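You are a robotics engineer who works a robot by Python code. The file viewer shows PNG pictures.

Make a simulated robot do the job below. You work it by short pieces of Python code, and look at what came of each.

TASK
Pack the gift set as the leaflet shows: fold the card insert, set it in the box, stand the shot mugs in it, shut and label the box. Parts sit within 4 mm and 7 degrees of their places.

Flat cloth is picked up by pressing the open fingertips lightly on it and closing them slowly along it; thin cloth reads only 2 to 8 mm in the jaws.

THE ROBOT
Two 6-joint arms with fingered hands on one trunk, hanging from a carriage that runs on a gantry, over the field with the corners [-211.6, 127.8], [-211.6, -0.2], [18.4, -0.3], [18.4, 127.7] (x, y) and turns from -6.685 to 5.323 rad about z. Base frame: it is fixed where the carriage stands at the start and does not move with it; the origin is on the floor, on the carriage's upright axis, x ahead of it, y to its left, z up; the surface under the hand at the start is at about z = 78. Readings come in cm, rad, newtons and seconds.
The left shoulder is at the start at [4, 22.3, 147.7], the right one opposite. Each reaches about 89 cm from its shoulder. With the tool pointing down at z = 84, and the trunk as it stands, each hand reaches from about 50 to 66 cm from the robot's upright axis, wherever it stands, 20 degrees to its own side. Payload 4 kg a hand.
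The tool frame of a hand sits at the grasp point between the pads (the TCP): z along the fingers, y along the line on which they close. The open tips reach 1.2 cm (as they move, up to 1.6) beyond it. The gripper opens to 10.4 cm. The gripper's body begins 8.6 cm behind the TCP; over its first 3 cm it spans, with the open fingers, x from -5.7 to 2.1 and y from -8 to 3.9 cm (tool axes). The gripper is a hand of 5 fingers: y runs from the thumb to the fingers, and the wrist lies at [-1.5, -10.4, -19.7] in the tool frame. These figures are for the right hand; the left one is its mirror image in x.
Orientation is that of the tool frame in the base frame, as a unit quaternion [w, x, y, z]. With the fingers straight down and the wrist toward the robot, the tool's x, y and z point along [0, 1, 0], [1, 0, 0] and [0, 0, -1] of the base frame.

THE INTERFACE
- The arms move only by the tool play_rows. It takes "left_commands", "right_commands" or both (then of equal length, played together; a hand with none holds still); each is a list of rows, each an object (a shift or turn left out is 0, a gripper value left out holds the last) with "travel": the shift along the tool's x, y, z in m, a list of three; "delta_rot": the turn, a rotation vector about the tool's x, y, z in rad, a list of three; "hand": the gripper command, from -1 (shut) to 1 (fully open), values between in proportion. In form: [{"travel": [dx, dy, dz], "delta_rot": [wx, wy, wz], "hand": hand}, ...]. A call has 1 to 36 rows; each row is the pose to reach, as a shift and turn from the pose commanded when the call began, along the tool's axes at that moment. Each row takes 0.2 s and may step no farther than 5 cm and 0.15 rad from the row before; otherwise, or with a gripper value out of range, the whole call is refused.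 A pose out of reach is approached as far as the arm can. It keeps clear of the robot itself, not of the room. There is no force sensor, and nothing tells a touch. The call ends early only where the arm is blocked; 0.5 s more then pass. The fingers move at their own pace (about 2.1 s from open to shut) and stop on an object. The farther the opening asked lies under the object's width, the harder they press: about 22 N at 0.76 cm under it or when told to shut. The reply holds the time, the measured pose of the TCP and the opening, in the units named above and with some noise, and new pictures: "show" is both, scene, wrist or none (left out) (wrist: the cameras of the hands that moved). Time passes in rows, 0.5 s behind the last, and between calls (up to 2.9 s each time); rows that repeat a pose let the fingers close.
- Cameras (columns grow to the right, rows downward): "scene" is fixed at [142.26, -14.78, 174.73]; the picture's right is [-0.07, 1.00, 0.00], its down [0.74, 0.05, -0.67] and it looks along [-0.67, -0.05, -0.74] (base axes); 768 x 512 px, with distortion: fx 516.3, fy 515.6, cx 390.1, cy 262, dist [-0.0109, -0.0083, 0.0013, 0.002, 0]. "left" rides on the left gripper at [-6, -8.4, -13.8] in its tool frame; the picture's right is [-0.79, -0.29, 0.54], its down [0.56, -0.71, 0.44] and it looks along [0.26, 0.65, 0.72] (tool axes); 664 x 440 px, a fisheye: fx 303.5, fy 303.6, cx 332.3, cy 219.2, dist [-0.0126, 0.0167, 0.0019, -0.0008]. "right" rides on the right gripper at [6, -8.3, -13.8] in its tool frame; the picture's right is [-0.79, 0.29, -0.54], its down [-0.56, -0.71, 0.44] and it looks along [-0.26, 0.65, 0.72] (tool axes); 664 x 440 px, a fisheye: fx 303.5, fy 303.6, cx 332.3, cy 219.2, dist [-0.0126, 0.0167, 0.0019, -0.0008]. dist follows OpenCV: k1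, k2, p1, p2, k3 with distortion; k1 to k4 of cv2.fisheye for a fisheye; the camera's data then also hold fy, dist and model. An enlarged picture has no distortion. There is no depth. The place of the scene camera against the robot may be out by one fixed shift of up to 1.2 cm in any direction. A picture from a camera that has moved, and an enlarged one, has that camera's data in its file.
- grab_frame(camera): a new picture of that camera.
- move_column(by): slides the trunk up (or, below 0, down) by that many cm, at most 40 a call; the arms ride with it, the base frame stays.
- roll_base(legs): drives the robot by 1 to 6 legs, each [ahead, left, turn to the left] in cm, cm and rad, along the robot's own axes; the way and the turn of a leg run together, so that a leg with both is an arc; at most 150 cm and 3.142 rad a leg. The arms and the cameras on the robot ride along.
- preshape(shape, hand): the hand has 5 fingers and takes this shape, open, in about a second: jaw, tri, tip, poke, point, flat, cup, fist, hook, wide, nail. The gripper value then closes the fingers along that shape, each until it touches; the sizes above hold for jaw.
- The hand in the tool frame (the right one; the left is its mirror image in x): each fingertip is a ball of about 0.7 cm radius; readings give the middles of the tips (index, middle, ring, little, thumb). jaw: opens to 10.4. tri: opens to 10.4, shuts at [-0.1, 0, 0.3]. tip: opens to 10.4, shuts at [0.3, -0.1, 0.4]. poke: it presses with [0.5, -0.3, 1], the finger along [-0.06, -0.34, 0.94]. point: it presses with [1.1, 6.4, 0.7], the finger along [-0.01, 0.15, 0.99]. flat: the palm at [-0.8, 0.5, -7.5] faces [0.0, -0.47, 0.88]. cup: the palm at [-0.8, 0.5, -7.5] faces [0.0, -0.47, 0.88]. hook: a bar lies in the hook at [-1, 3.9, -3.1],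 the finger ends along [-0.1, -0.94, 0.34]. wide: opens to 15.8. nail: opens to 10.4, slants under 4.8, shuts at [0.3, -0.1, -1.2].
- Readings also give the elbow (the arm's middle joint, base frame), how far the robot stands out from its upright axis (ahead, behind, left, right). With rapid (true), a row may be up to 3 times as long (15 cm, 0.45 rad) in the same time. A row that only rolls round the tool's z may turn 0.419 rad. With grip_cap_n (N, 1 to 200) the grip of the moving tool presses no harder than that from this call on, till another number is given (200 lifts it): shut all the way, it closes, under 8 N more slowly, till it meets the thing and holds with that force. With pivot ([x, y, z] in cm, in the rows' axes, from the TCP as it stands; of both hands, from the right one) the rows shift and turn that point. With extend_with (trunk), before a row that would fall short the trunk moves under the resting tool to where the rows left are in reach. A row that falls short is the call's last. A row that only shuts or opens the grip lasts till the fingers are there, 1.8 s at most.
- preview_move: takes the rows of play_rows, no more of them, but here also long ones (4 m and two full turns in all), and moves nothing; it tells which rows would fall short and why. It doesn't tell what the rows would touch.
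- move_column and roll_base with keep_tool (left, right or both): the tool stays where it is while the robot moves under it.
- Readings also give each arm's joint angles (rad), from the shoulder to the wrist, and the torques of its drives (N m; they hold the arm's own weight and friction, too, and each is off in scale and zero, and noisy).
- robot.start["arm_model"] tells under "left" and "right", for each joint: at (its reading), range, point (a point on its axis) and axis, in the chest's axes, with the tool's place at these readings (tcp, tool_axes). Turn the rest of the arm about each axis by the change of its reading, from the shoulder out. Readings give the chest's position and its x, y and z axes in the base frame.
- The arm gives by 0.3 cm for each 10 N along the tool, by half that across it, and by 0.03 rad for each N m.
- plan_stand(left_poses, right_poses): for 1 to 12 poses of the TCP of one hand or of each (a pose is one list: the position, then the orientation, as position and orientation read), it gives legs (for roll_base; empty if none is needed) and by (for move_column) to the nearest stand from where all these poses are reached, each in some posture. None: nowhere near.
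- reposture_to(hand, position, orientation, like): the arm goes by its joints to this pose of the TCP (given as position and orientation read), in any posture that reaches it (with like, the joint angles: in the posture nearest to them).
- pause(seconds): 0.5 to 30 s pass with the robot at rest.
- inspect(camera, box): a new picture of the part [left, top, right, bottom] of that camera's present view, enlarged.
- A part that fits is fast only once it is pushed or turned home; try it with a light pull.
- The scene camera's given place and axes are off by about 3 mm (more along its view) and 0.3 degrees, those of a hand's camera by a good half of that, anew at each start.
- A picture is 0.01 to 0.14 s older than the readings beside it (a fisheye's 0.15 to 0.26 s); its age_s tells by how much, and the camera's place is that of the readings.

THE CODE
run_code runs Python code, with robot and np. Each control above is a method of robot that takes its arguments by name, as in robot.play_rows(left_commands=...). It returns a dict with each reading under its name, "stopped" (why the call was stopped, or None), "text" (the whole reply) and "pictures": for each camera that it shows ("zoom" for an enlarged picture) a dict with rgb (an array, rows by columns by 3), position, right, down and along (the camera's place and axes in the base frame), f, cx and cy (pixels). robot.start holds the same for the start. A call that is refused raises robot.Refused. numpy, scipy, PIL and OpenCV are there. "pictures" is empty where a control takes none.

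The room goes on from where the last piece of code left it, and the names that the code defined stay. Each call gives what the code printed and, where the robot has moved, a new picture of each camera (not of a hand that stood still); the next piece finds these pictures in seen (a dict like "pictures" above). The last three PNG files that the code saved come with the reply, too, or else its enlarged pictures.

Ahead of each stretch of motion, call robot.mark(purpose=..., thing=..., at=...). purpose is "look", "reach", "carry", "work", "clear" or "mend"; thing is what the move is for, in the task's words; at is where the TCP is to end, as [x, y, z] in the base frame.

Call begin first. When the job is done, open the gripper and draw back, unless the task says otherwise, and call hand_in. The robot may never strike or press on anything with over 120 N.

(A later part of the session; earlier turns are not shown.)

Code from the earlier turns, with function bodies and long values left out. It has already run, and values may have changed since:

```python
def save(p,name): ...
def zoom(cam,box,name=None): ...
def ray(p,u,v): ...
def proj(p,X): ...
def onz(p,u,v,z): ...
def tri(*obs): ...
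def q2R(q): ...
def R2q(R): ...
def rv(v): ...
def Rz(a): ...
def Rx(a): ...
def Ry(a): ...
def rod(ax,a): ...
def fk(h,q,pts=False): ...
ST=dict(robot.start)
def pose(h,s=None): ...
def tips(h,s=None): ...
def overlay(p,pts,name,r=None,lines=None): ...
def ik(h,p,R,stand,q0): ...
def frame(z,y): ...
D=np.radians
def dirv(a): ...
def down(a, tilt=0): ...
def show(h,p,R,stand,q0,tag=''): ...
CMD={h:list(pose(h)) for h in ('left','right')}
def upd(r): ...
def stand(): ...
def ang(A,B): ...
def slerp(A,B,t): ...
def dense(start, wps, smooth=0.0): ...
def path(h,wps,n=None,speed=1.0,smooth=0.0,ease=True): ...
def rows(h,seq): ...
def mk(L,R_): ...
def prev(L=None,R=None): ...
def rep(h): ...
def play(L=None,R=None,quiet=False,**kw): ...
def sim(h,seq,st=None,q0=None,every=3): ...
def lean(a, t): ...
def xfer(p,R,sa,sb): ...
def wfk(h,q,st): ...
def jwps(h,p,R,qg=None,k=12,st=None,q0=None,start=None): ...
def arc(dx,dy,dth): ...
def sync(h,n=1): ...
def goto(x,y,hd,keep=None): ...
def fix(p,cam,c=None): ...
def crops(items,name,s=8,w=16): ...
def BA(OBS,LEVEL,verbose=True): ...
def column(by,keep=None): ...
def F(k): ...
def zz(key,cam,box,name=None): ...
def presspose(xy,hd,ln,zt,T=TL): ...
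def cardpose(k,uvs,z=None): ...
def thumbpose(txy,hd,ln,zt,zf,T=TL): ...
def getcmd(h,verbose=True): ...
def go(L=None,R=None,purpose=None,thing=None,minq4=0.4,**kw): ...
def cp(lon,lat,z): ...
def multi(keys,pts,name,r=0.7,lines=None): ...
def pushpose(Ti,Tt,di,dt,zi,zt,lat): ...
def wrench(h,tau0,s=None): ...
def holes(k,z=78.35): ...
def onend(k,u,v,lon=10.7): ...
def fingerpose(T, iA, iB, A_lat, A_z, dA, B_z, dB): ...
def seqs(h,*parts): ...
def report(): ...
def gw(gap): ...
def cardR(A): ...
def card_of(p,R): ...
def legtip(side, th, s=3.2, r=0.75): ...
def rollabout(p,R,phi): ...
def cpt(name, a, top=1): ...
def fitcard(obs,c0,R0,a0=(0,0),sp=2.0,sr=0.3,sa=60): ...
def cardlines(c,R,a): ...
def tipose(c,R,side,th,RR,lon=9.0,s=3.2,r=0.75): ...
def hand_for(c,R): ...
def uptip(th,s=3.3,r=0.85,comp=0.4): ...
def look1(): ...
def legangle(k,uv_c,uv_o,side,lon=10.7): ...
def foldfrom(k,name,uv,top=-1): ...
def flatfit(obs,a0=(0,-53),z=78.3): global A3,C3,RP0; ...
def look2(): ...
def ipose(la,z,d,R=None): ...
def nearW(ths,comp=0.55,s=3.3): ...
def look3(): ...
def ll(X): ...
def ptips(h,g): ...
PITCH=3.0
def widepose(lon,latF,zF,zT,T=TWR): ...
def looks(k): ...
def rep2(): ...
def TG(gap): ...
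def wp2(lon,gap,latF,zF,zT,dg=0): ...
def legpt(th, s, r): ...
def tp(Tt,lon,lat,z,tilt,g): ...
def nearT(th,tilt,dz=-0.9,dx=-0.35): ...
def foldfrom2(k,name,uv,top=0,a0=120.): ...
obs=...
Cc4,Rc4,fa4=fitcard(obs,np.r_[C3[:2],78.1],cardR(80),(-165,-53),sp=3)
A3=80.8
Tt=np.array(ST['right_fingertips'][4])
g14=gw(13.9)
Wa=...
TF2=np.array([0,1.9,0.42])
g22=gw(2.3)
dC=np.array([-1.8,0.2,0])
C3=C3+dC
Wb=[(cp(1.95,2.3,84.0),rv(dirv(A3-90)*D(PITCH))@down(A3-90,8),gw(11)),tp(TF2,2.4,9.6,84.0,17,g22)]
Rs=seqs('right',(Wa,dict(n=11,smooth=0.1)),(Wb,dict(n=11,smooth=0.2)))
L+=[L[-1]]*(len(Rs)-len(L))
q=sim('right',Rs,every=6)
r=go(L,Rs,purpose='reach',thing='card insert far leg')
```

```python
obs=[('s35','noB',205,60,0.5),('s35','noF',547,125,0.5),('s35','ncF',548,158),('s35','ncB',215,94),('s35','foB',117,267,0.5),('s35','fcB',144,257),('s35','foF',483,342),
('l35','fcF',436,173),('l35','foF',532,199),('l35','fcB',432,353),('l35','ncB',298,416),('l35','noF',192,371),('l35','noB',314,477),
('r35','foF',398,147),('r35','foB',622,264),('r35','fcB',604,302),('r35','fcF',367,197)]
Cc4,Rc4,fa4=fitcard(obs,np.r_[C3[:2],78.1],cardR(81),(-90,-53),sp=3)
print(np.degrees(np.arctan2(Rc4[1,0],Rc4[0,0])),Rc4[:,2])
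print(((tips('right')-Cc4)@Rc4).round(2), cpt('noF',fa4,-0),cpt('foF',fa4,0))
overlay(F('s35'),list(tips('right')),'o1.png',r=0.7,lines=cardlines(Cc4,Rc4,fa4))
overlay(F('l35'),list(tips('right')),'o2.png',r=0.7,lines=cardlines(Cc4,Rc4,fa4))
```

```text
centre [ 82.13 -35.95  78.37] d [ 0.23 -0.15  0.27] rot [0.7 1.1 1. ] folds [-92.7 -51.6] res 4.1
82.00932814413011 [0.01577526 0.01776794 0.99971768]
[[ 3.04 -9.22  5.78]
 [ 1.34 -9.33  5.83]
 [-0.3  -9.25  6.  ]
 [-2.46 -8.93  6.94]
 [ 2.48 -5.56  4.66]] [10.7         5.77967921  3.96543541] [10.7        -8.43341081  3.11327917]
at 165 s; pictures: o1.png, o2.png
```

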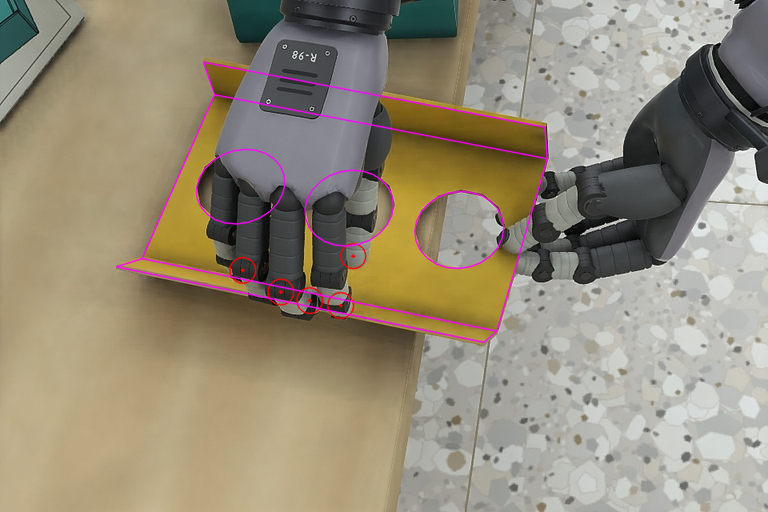

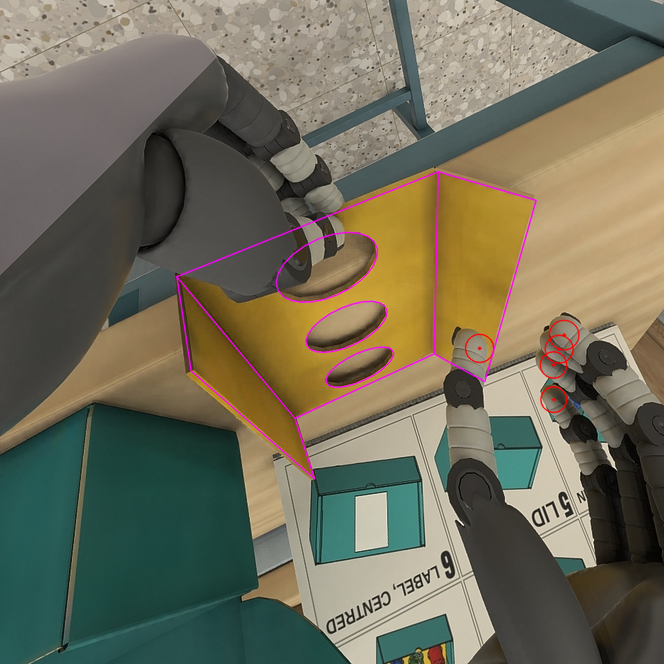

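```python
C3=np.array([82.1,-35.95,78.3]);A3=82.0
Tf=np.array([0,1.7,0.38])
def farT(th,s,tilt,du,dz):
    u,z=legpt(th,s,0.58);return tp(Tf,2.5,u+du,z+dz,tilt,g22)
Wa=[tp(Tf,2.5,9.6,82.2,17,g22),tp(Tf,2.5,9.4,81.25,17,g22)]
Wb=[tp(Tf,2.5,8.85,81.25,16,g22),tp(Tf,2.5,7.85,81.55,13.5,g22),farT(90,3.5,10,-0.3,-0.4),farT(110,3.25,7,-0.3,-0.45),farT(133,2.95,4,-0.25,-0.45)]
Rs=seqs('right',(Wa,dict(n=4)),(Wb,dict(n=14,smooth=0.1)))
for p,R,g in Rs[3::2]: print(ll(p+R@Tf),ll(p+R@[0,-1.95,0.3]))
r=go(None,Rs,purpose='work',thing='card insert far leg')
if r is not None:
    rep2(); looks('36')
```

```text
[ 2.5   9.4  81.25] [ 2.55  5.89 80.26]
[ 2.5   8.89 81.27] [ 2.55  5.36 80.34]
[ 2.5   8.01 81.49] [ 2.54  4.45 80.69]
[ 2.5   6.96 81.41] [ 2.53  3.37 80.76]
[ 2.5   5.97 81.23] [ 2.53  2.36 80.72]
[ 2.5   5.19 81.  ] [ 2.52  1.56 80.63]
[ 2.5   4.5  80.57] [ 2.51  0.86 80.32]
[ 2.5   4.13 80.3 ] [ 2.51  0.49 80.13]
right pos [ 85.12 -33.82  80.85] err [0.29 0.   0.29] rot err [-0.002 -0.013 -0.002] gap 2.41 
   q [0.951, -0.316, 0.0, 0.789, -0.108, -1.033, -0.037] tau [16.91, -4.17, 0.12, 4.93, -0.1, -0.83, 0.02] elb [43.52, -23.53, 97.38]
R [[3.25, 4.57, 80.66], [1.5, 4.54, 80.65], [-0.15, 4.57, 80.85], [-2.28, 4.54, 81.89], [2.56, 0.83, 80.39]] [[0.71, 1.85, 0.38], [-1.04, 1.83, 0.3], [-2.67, 1.88, 0.01], [-4.75, 1.95, -1.13], [0.0, -1.9, 0.3]]
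L [[10.54, 0.96, 77.59], [9.99, -0.61, 77.57], [9.39, -2.05, 77.64], [9.81, -4.21, 77.65], [10.37, 0.23, 78.76]]
[ 5.28 -2.84  1.98  0.15  0.19  0.17] [-4.2   2.84 -5.63 -0.01 -0.11  0.06]
at 169 s; pictures: scene, right, s36.png, l36.png, r36.png
```

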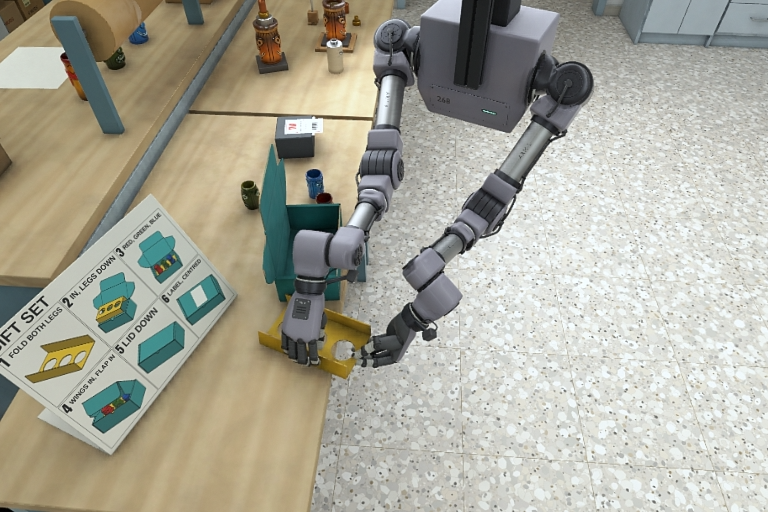

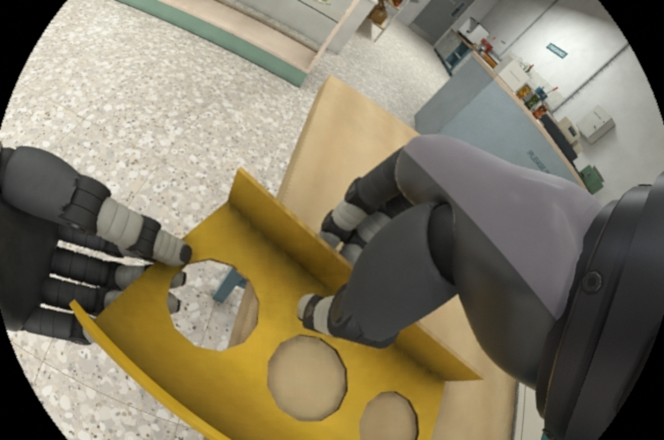

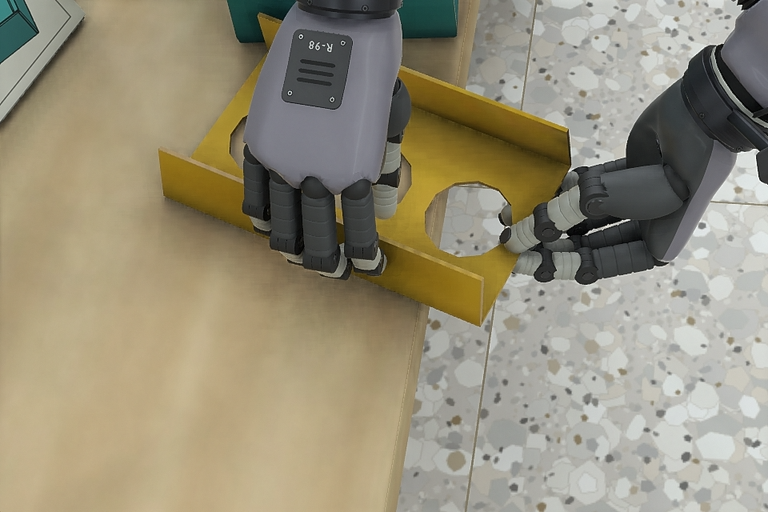

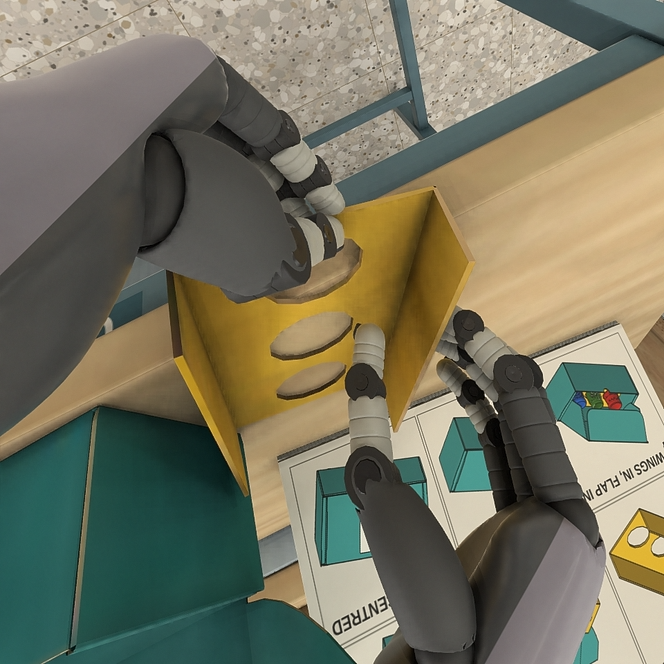

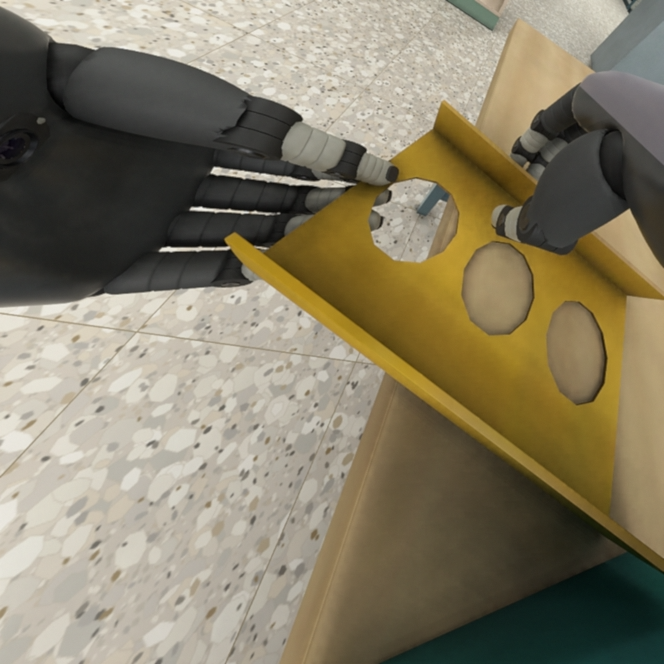

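```python
obs=[('s36','noB',259,13,0.5),('s36','noF',568,130,0.5),('s36','ncF',570,164),('s36','foB',159,149,0.5),('s36','fcB',163,194,0),('s36','foF',482,278,0.5),('s36','fcF',481,326,0),
('l36','fcF',434,189,0.5),('l36','foF',472,262,0.5),('l36','foB',395,431,0.5),('l36','ncB',238,428),('l36','noF',177,357,0.5),('l36','noB',247,495,0.5),
('r36','foF',442,102,0.5),('r36','fcB',628,295),('r36','ncB',611,514),('r36','noF',230,237,0.5)]
Cc4,Rc4,fa4=fitcard(obs,np.r_[C3[:2],78.1],cardR(73),(-90,-95),sp=3)
print(np.degrees(np.arctan2(Rc4[1,0],Rc4[0,0])),Rc4[:,2])
print(((tips('right')-Cc4)@Rc4).round(2), cpt('noF',fa4,-0),cpt('foF',fa4,0));print(((tips('left')-Cc4)@Rc4).round(2))
print(Cc4+Rc4@cpt('ncB',fa4,0))
zz('s37','scene',[330,330,375,370],'s37.png')
zz('s38','scene',[250,190,360,320],'s38.png')
```

```text
centre [ 80.23 -35.28  78.22] d [-1.87  0.67  0.12] rot [-0.2  0.  -2.7] folds [ -90.  -103.9] res 10.8
70.28820007017006 [-0.00396078  0.00175449  0.99999062]
[[ 4.11 -5.81  2.42]
 [ 2.39 -6.14  2.4 ]
 [ 0.78 -6.5   2.61]
 [-1.32 -6.91  3.64]
 [ 2.67 -2.29  2.17]] [10.7         5.97042511  3.96999998] [10.7        -5.01735842  3.85400753]
[[10.52 -0.78 -0.63]
 [ 9.66  0.64 -0.64]
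 [ 8.78  1.93 -0.57]
 [ 8.75  4.13 -0.55]
 [10.2  -0.11  0.55]]
[ 71.000006   -43.33802173  78.19775858]
at 169 s; pictures: s37.png, s38.png
```

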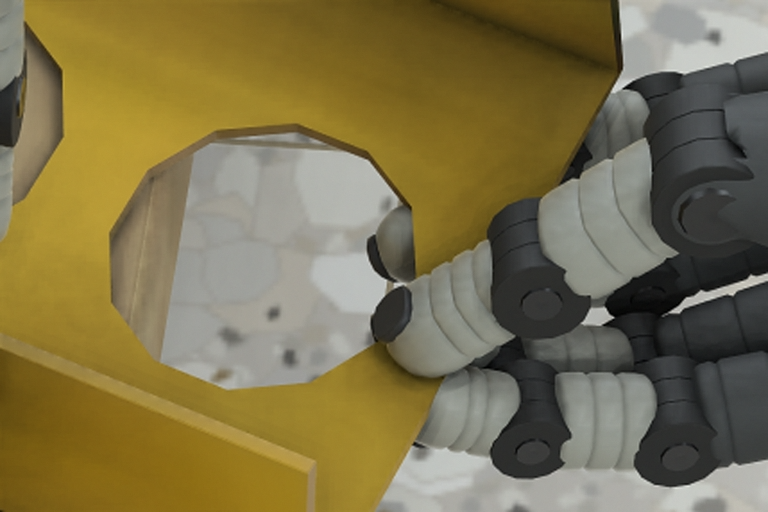

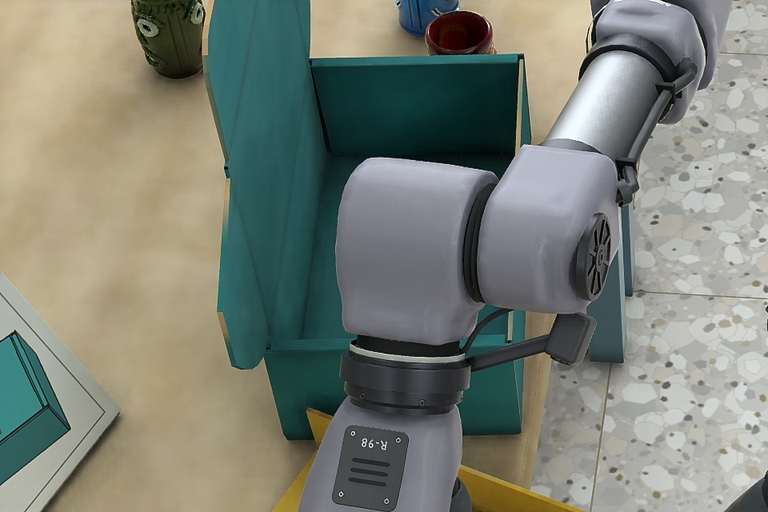

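```python
Wa=[tp(Tf,2.5,5.4,80.9,5,g22),tp(Tf,2.5,6.8,81.2,8,g22),tp(Tf,2.6,8.2,81.3,12,g22),tp(Tf,2.8,8.9,81.5,14,g22)]
C3n=np.array([81.9,-35.55,78.3]);A3n=74.5
Co,Ao=C3,A3;C3,A3=C3n,A3n
Wb=[tp(Tf,3.9,9.5,82.6,14,g22)]
Rs=seqs('right',(Wa,dict(n=7,smooth=0.1)),(Wb,dict(n=4)))
L=[(*CMD['left'],-1)]*7+path('left',[(CMD['left'][0]+[0.9,0,0],CMD['left'][1])],n=4)
sim('right',Rs,every=4)
r=go(L,Rs,purpose='mend',thing='card insert far leg')
if r is not None:
    rep2(); looks('39')
```

```text
3 [ 87.9 -34.2  81.3] e0.0 [ 1.02 -0.31  0.64 -0.09 -0.87 -0.02] elb [ 44. -24.  99.] wr [ 74. -35.  99.]
   7 [ 89.8 -34.1  81.7] e0.0 [ 1.04 -0.32  0.55 -0.15 -0.72  0.06] elb [ 45. -24. 100.] wr [ 75. -34.  98.]
   10 [ 90.4 -33.9  82.6] e0.0 [ 1.08 -0.34  0.47 -0.31 -0.69  0.26] elb [ 45. -23. 101.] wr [ 75. -32.  99.]
right rows 11 worst 0.02 jump 0.07
left pos [ 84.79 -25.69  78.49] err [0.31 0.04 0.21] rot err [ 0.003 -0.014 -0.004] gap 0.15 
   q [0.611, -0.267, 0.0, 1.22, 0.288, -1.192, 2.304] tau [18.83, -4.14, -0.39, 6.94, -0.22, 0.56, -0.08] elb [46.98, 2.16, 88.16]
right pos [ 90.33 -33.81  82.39] err [-0.09  0.05 -0.17] rot err [-0.003 -0.003  0.005] gap 2.4 
   q [1.087, -0.34, 0.0, 0.449, -0.307, -0.674, 0.262] tau [22.73, -3.97, -0.03, 8.43, -0.85, 0.83, 0.08] elb [45.15, -23.26, 101.36]
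R [[4.64, 9.54, 82.51], [2.89, 9.51, 82.5], [1.25, 9.5, 82.71], [-0.89, 9.3, 83.72], [3.96, 5.89, 81.63]] [[0.71, 1.85, 0.38], [-1.04, 1.83, 0.3], [-2.67, 1.88, 0.01], [-4.75, 1.95, -1.13], [0.0, -1.9, 0.3]]
L [[10.41, 0.87, 77.71], [9.5, -0.48, 77.67], [8.84, -1.94, 77.77], [8.94, -4.14, 77.79], [10.15, 0.31, 78.89]]
[ 1.52  0.36  1.35  0.24  0.07 -0.02] [ 0.29  0.59  0.48 -0.08 -0.08  0.03]
at 172 s; pictures: scene, right, left, s39.png, l39.png, r39.png
```

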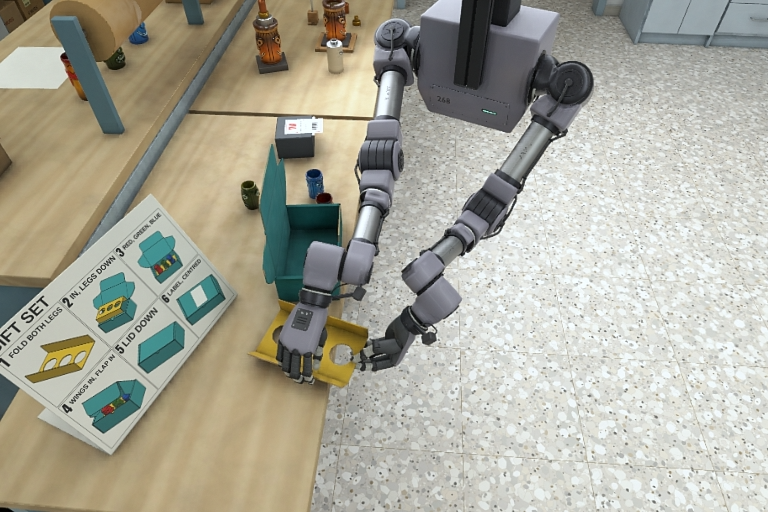

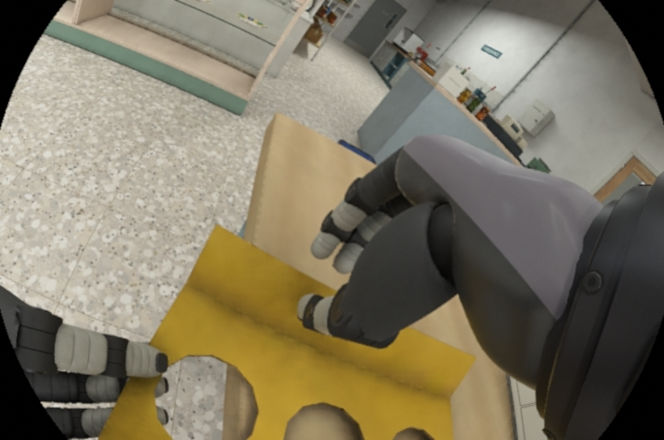

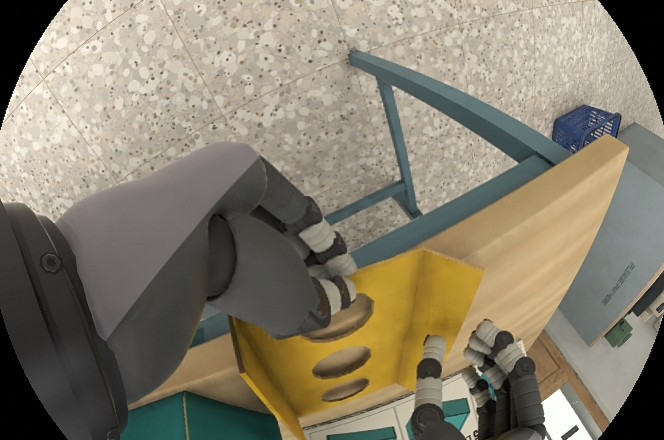

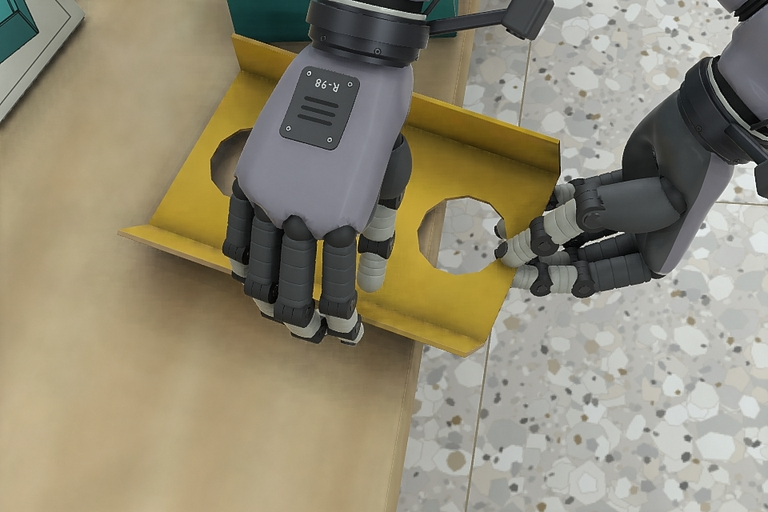

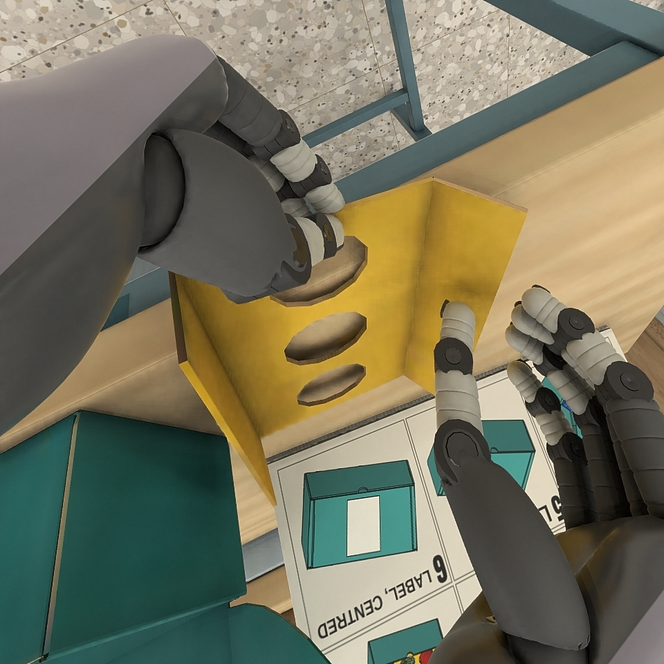

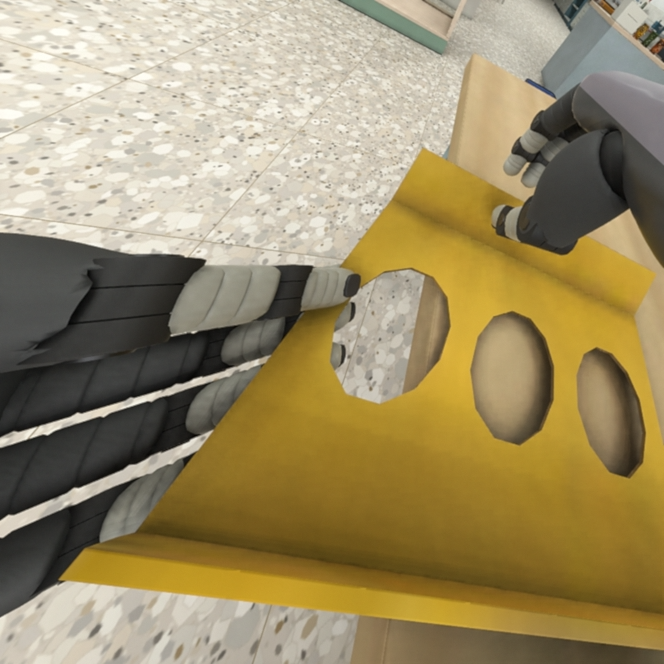

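```python
obs=[('s39','noB',232,35,0.5),('s39','noF',559,141,0.5),('s39','ncF',560,174),('s39','ncB',241,69),('s39','foB',119,230,1),('s39','fcB',149,222),('s39','foF',464,352,1),
('l39','fcF',433,180,0.5),('l39','foF',526,209,0.5),('l39','fcB',403,375),('l39','ncB',261,436),('l39','noF',184,361,1),('l39','noB',275,504,0.5),
('r39','foF',421,148),('r39','foB',656,270),('r39','fcB',635,315),('r39','fcF',393,198),('r39','ncF',137,531),('r39','noF',88,547)]
Cc4,Rc4,fa4=fitcard(obs,np.r_[C3[:2],78.1],cardR(75),(-90,-55),sp=3)
print(np.degrees(np.arctan2(Rc4[1,0],Rc4[0,0])),Rc4[:,2])
print(((tips('right')-Cc4)@Rc4).round(2), cpt('foF',fa4,0),cpt('foF',fa4,1));print(((tips('left')-Cc4)@Rc4).round(2))
overlay(F('s39'),list(tips('right')),'o1.png',r=0.6,lines=cardlines(Cc4,Rc4,fa4))
overlay(F('l39'),list(tips('right')),'o2.png',r=0.6,lines=cardlines(Cc4,Rc4,fa4))
overlay(F('r39'),list(tips('right')),'o3.png',r=0.6,lines=cardlines(Cc4,Rc4,fa4))
```

```text
centre [ 81.73 -35.62  78.71] d [-0.17 -0.07  0.61] rot [ 1.8  2.7 -0.7] folds [-91.9 -53.8] res 3.5
74.34218445922609 [0.04300881 0.03618898 0.99841905]
[[ 4.6  -9.55  4.32]
 [ 2.85 -9.52  4.23]
 [ 1.2  -9.51  4.36]
 [-0.98 -9.29  5.27]
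 [ 3.95 -5.93  3.3 ]] [10.7        -8.31493726  3.20346207] [10.7        -8.22214176  3.27138847]
[[10.56 -1.01 -0.48]
 [ 9.65  0.33 -0.6 ]
 [ 8.98  1.79 -0.58]
 [ 9.07  4.   -0.63]
 [10.24 -0.41  0.67]]
at 172 s; pictures: o1.png, o2.png, o3.png
```

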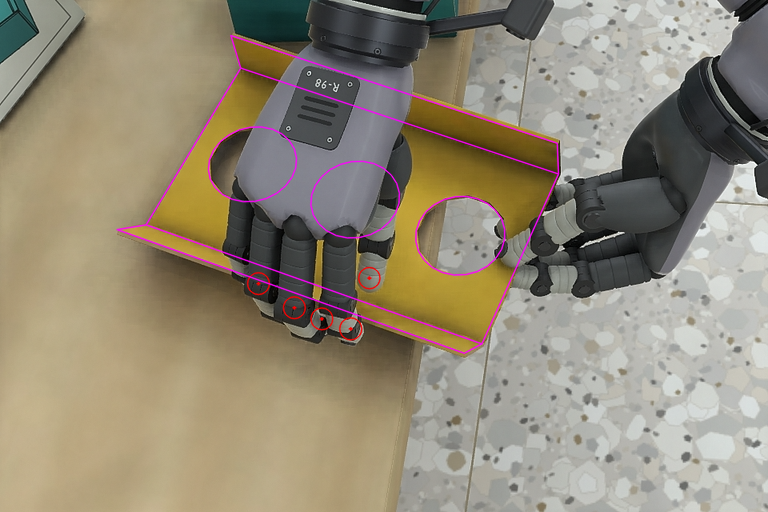

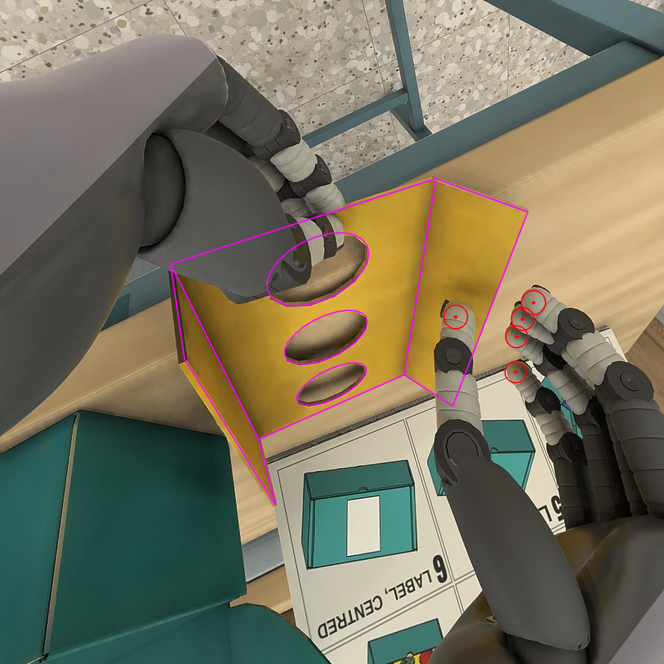

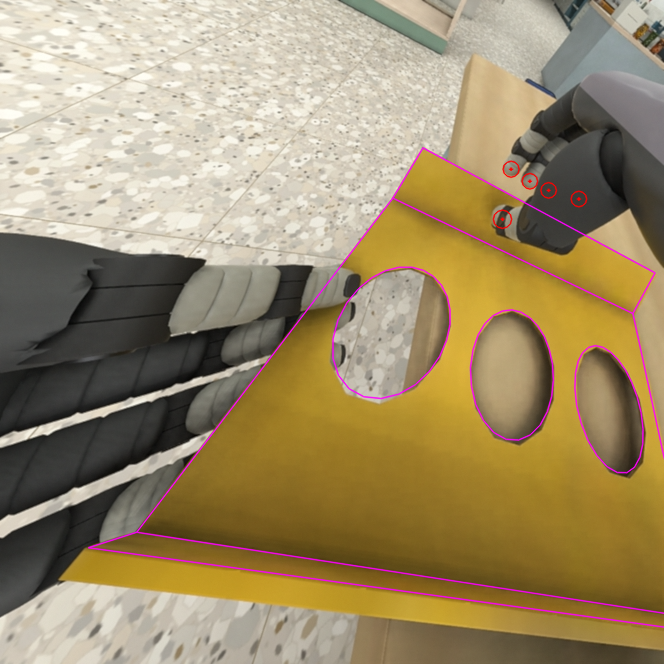

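```python
C3=np.array([81.73,-35.62,78.3]);A3=74.4
Tf=np.array([0,1.84,0.34])
def fT(u,z,tilt): return tp(Tf,3.9,u,z,tilt,g22)
Wa=[fT(9.15,82.3,14),fT(8.72,81.75,14)]
Wb=[fT(8.4,81.65,13.5),fT(7.5,81.7,12),fT(6.3,81.8,9.5),fT(5.2,81.55,7),fT(4.3,80.95,4.5)]
Rs=seqs('right',(Wa,dict(n=4)),(Wb,dict(n=14,smooth=0.08)))
r=go(None,Rs,purpose='work',thing='card insert far leg')
if r is not None:
    rep2(); looks('40')
```

```text
right pos [ 85.52 -32.57  81.53] err [ 0.39 -0.04  0.39] rot err [-0.002 -0.015 -0.003] gap 2.4 
   q [0.934, -0.368, 0.0, 0.791, -0.272, -1.014, 0.157] tau [15.3, -3.96, 0.12, 4.79, -0.3, -0.8, 0.01] elb [43.32, -21.37, 97.05]
R [[4.67, 4.71, 81.36], [2.93, 4.66, 81.21], [1.2, 4.72, 81.48], [-0.86, 4.66, 82.58], [4.02, 0.82, 81.15]] [[0.71, 1.85, 0.38], [-1.04, 1.8, 0.43], [-2.75, 1.9, 0.08], [-4.75, 1.95, -1.13], [0.04, -2.04, 0.19]]
L [[10.61, 0.94, 77.65], [9.84, -0.4, 77.51], [9.11, -1.94, 77.65], [9.28, -4.09, 77.58], [10.33, 0.3, 78.86]]
[ 4.32 -2.42  1.33  0.19  0.17  0.06] [-3.98  2.4  -7.21 -0.1  -0.2  -0.03]
at 176 s; pictures: scene, right, s40.png, l40.png, r40.png
```

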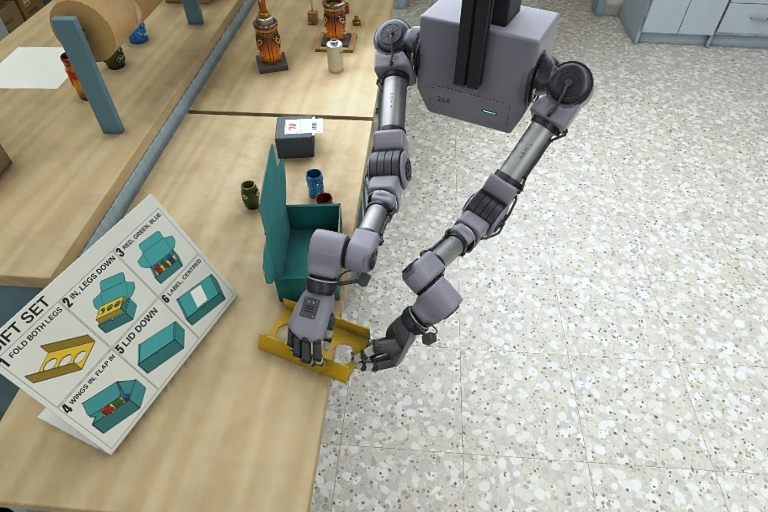

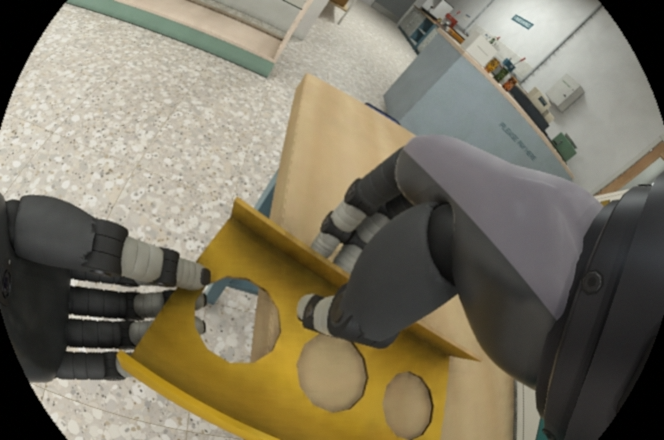

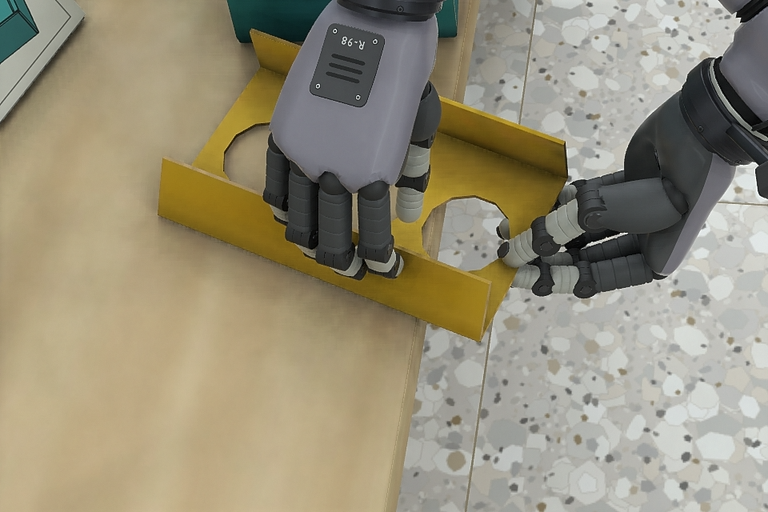

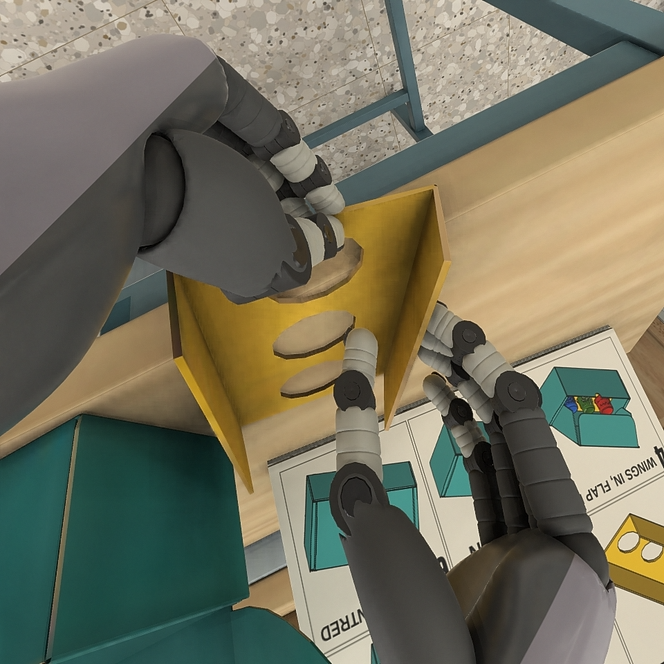

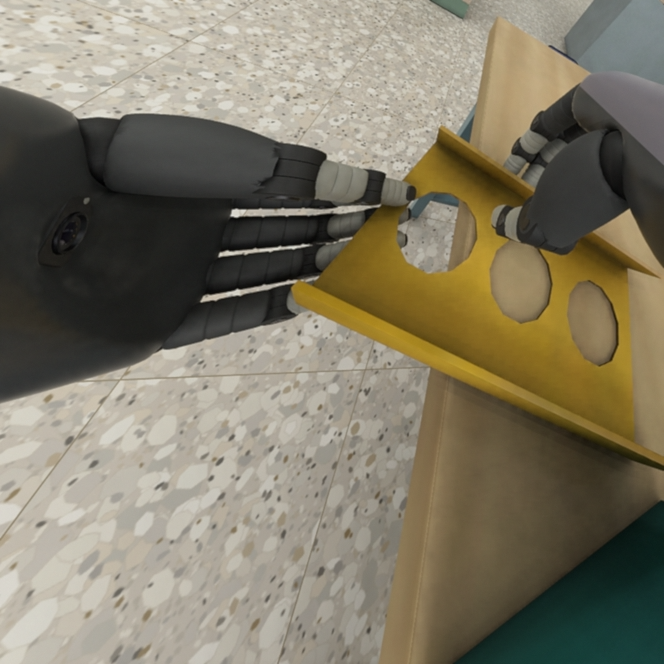

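```python
Wb=[fT(3.6,80.05,3.5),fT(3.2,78.95,2.5)]
Rs=path('right',Wb,n=8,smooth=0.08)
r=go(None,Rs,purpose='work',thing='card insert far leg')
if r is not None:
    rep2(); looks('41')
```

```text
right pos [ 84.41 -32.15  79.57] err [0.34 0.09 0.36] rot err [-0.004 -0.016 -0.001] gap 2.46 
   q [0.902, -0.368, 0.0, 0.803, -0.272, -1.03, 0.147] tau [14.47, -3.38, 0.05, 4.27, -0.43, -0.78, 0.09] elb [42.82, -21.2, 96.26]
R [[4.79, 3.52, 79.34], [3.13, 3.49, 79.3], [1.31, 3.55, 79.46], [-0.75, 3.53, 80.56], [4.12, -0.3, 79.2]] [[0.71, 1.85, 0.38], [-0.95, 1.83, 0.33], [-2.75, 1.9, 0.08], [-4.75, 1.95, -1.13], [0.04, -1.97, 0.26]]
L [[10.69, 0.87, 77.68], [9.83, -0.38, 77.52], [9.1, -1.93, 77.66], [9.27, -4.08, 77.59], [10.42, 0.18, 78.83]]
[ 3.63 -1.8   1.65  0.18  0.13  0.09] [-3.05  1.7  -8.9  -0.09 -0.2  -0.13]
at 178 s; pictures: scene, right, s41.png, l41.png, r41.png
```

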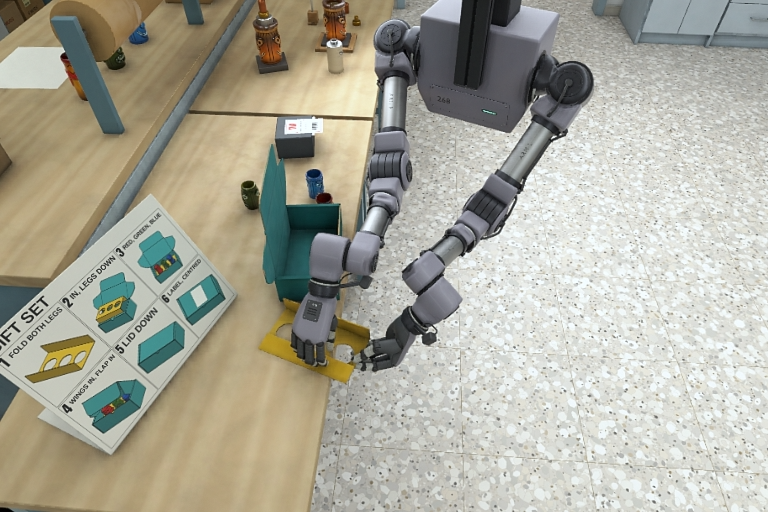

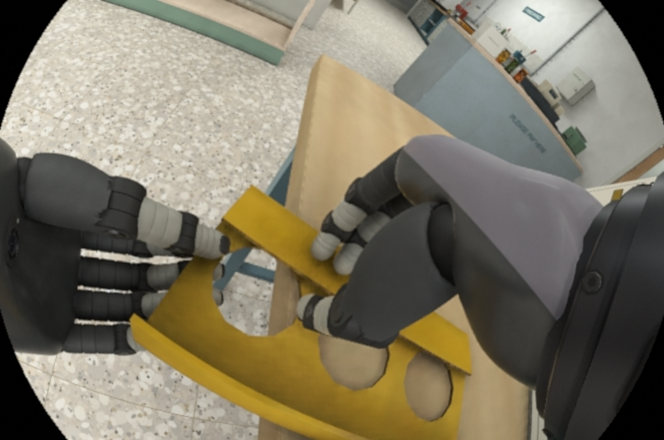

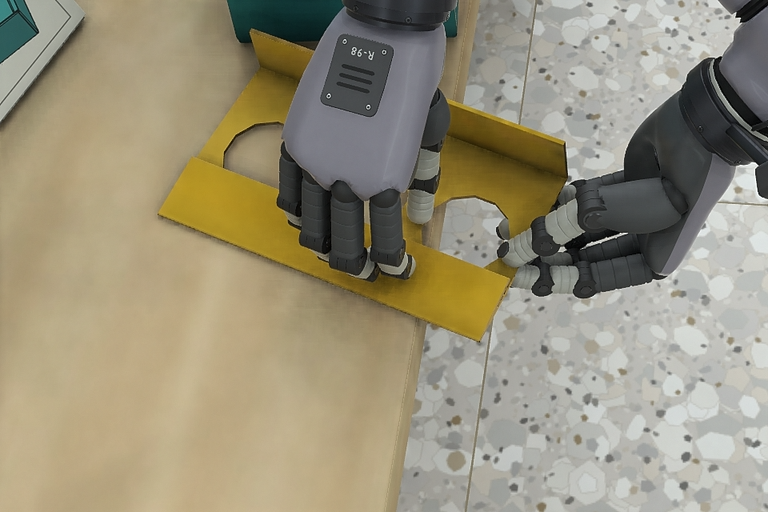

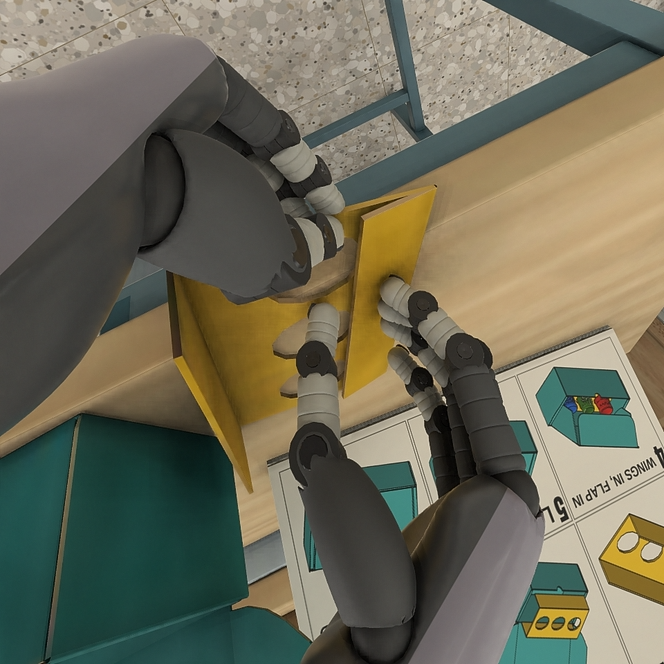

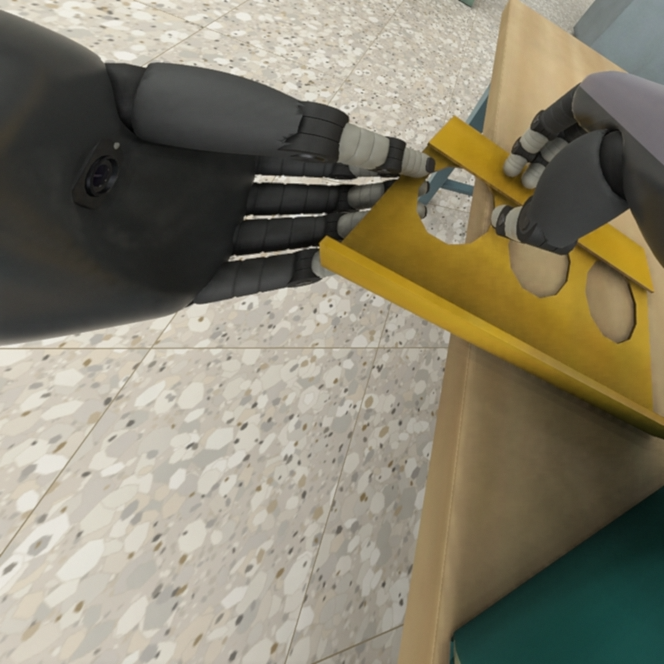

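```python
zz('l42','left',[335,265,415,345],'l42.png')
obs=[('s41','noB',251,30,0.5),('s41','noF',566,142,0.5),('s41','ncF',567,176),('s41','ncB',261,66),('s41','foB',193,158,-1),('s41','fcB',159,213,-1),('s41','foF',510,279,-1),('s41','fcF',481,340,-1),
('l41','fcF',435,187,-1),('l41','foF',362,220,-1),('l41','foB',344,397,-1),('l41','ncB',239,428),('l41','noF',177,356,0.5),('l41','noB',251,491,0.5),
('r41','foF',429,146,-1),('r41','fcF',455,116,-1),('r41','foB',654,290,-1)]
Cc4,Rc4,fa4=fitcard(obs,np.r_[C3[:2],78.2],cardR(72),(-90,-165),sp=3)
print(np.degrees(np.arctan2(Rc4[1,0],Rc4[0,0])),Rc4[:,2])
print(((tips('right')-Cc4)@Rc4).round(2));print(((tips('left')-Cc4)@Rc4).round(2))
overlay(F('l42'),[],'o1.png',lines=cardlines(Cc4,Rc4,fa4)+[[Cc4+Rc4@cpt(n,(fa4[0],-a),-1) for n in('fcF','foF')] for a in(160,170)])
```

```text
centre [ 81.04 -35.26  78.18] d [-0.69  0.36 -0.02] rot [-1. -0. -1.] folds [ -93.2 -172.5] res 3.4
70.99177782205025 [-0.01676661  0.00520716  0.99984587]
[[ 4.87 -4.02  1.09]
 [ 3.21 -4.09  1.05]
 [ 1.41 -4.26  1.21]
 [-0.65 -4.38  2.31]
 [ 3.99 -0.24  1.01]]
[[10.61 -1.   -0.53]
 [ 9.68  0.21 -0.66]
 [ 8.85  1.7  -0.49]
 [ 8.9   3.86 -0.53]
 [10.3  -0.34  0.64]]
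at 178 s; pictures: l42.png, o1.png
```

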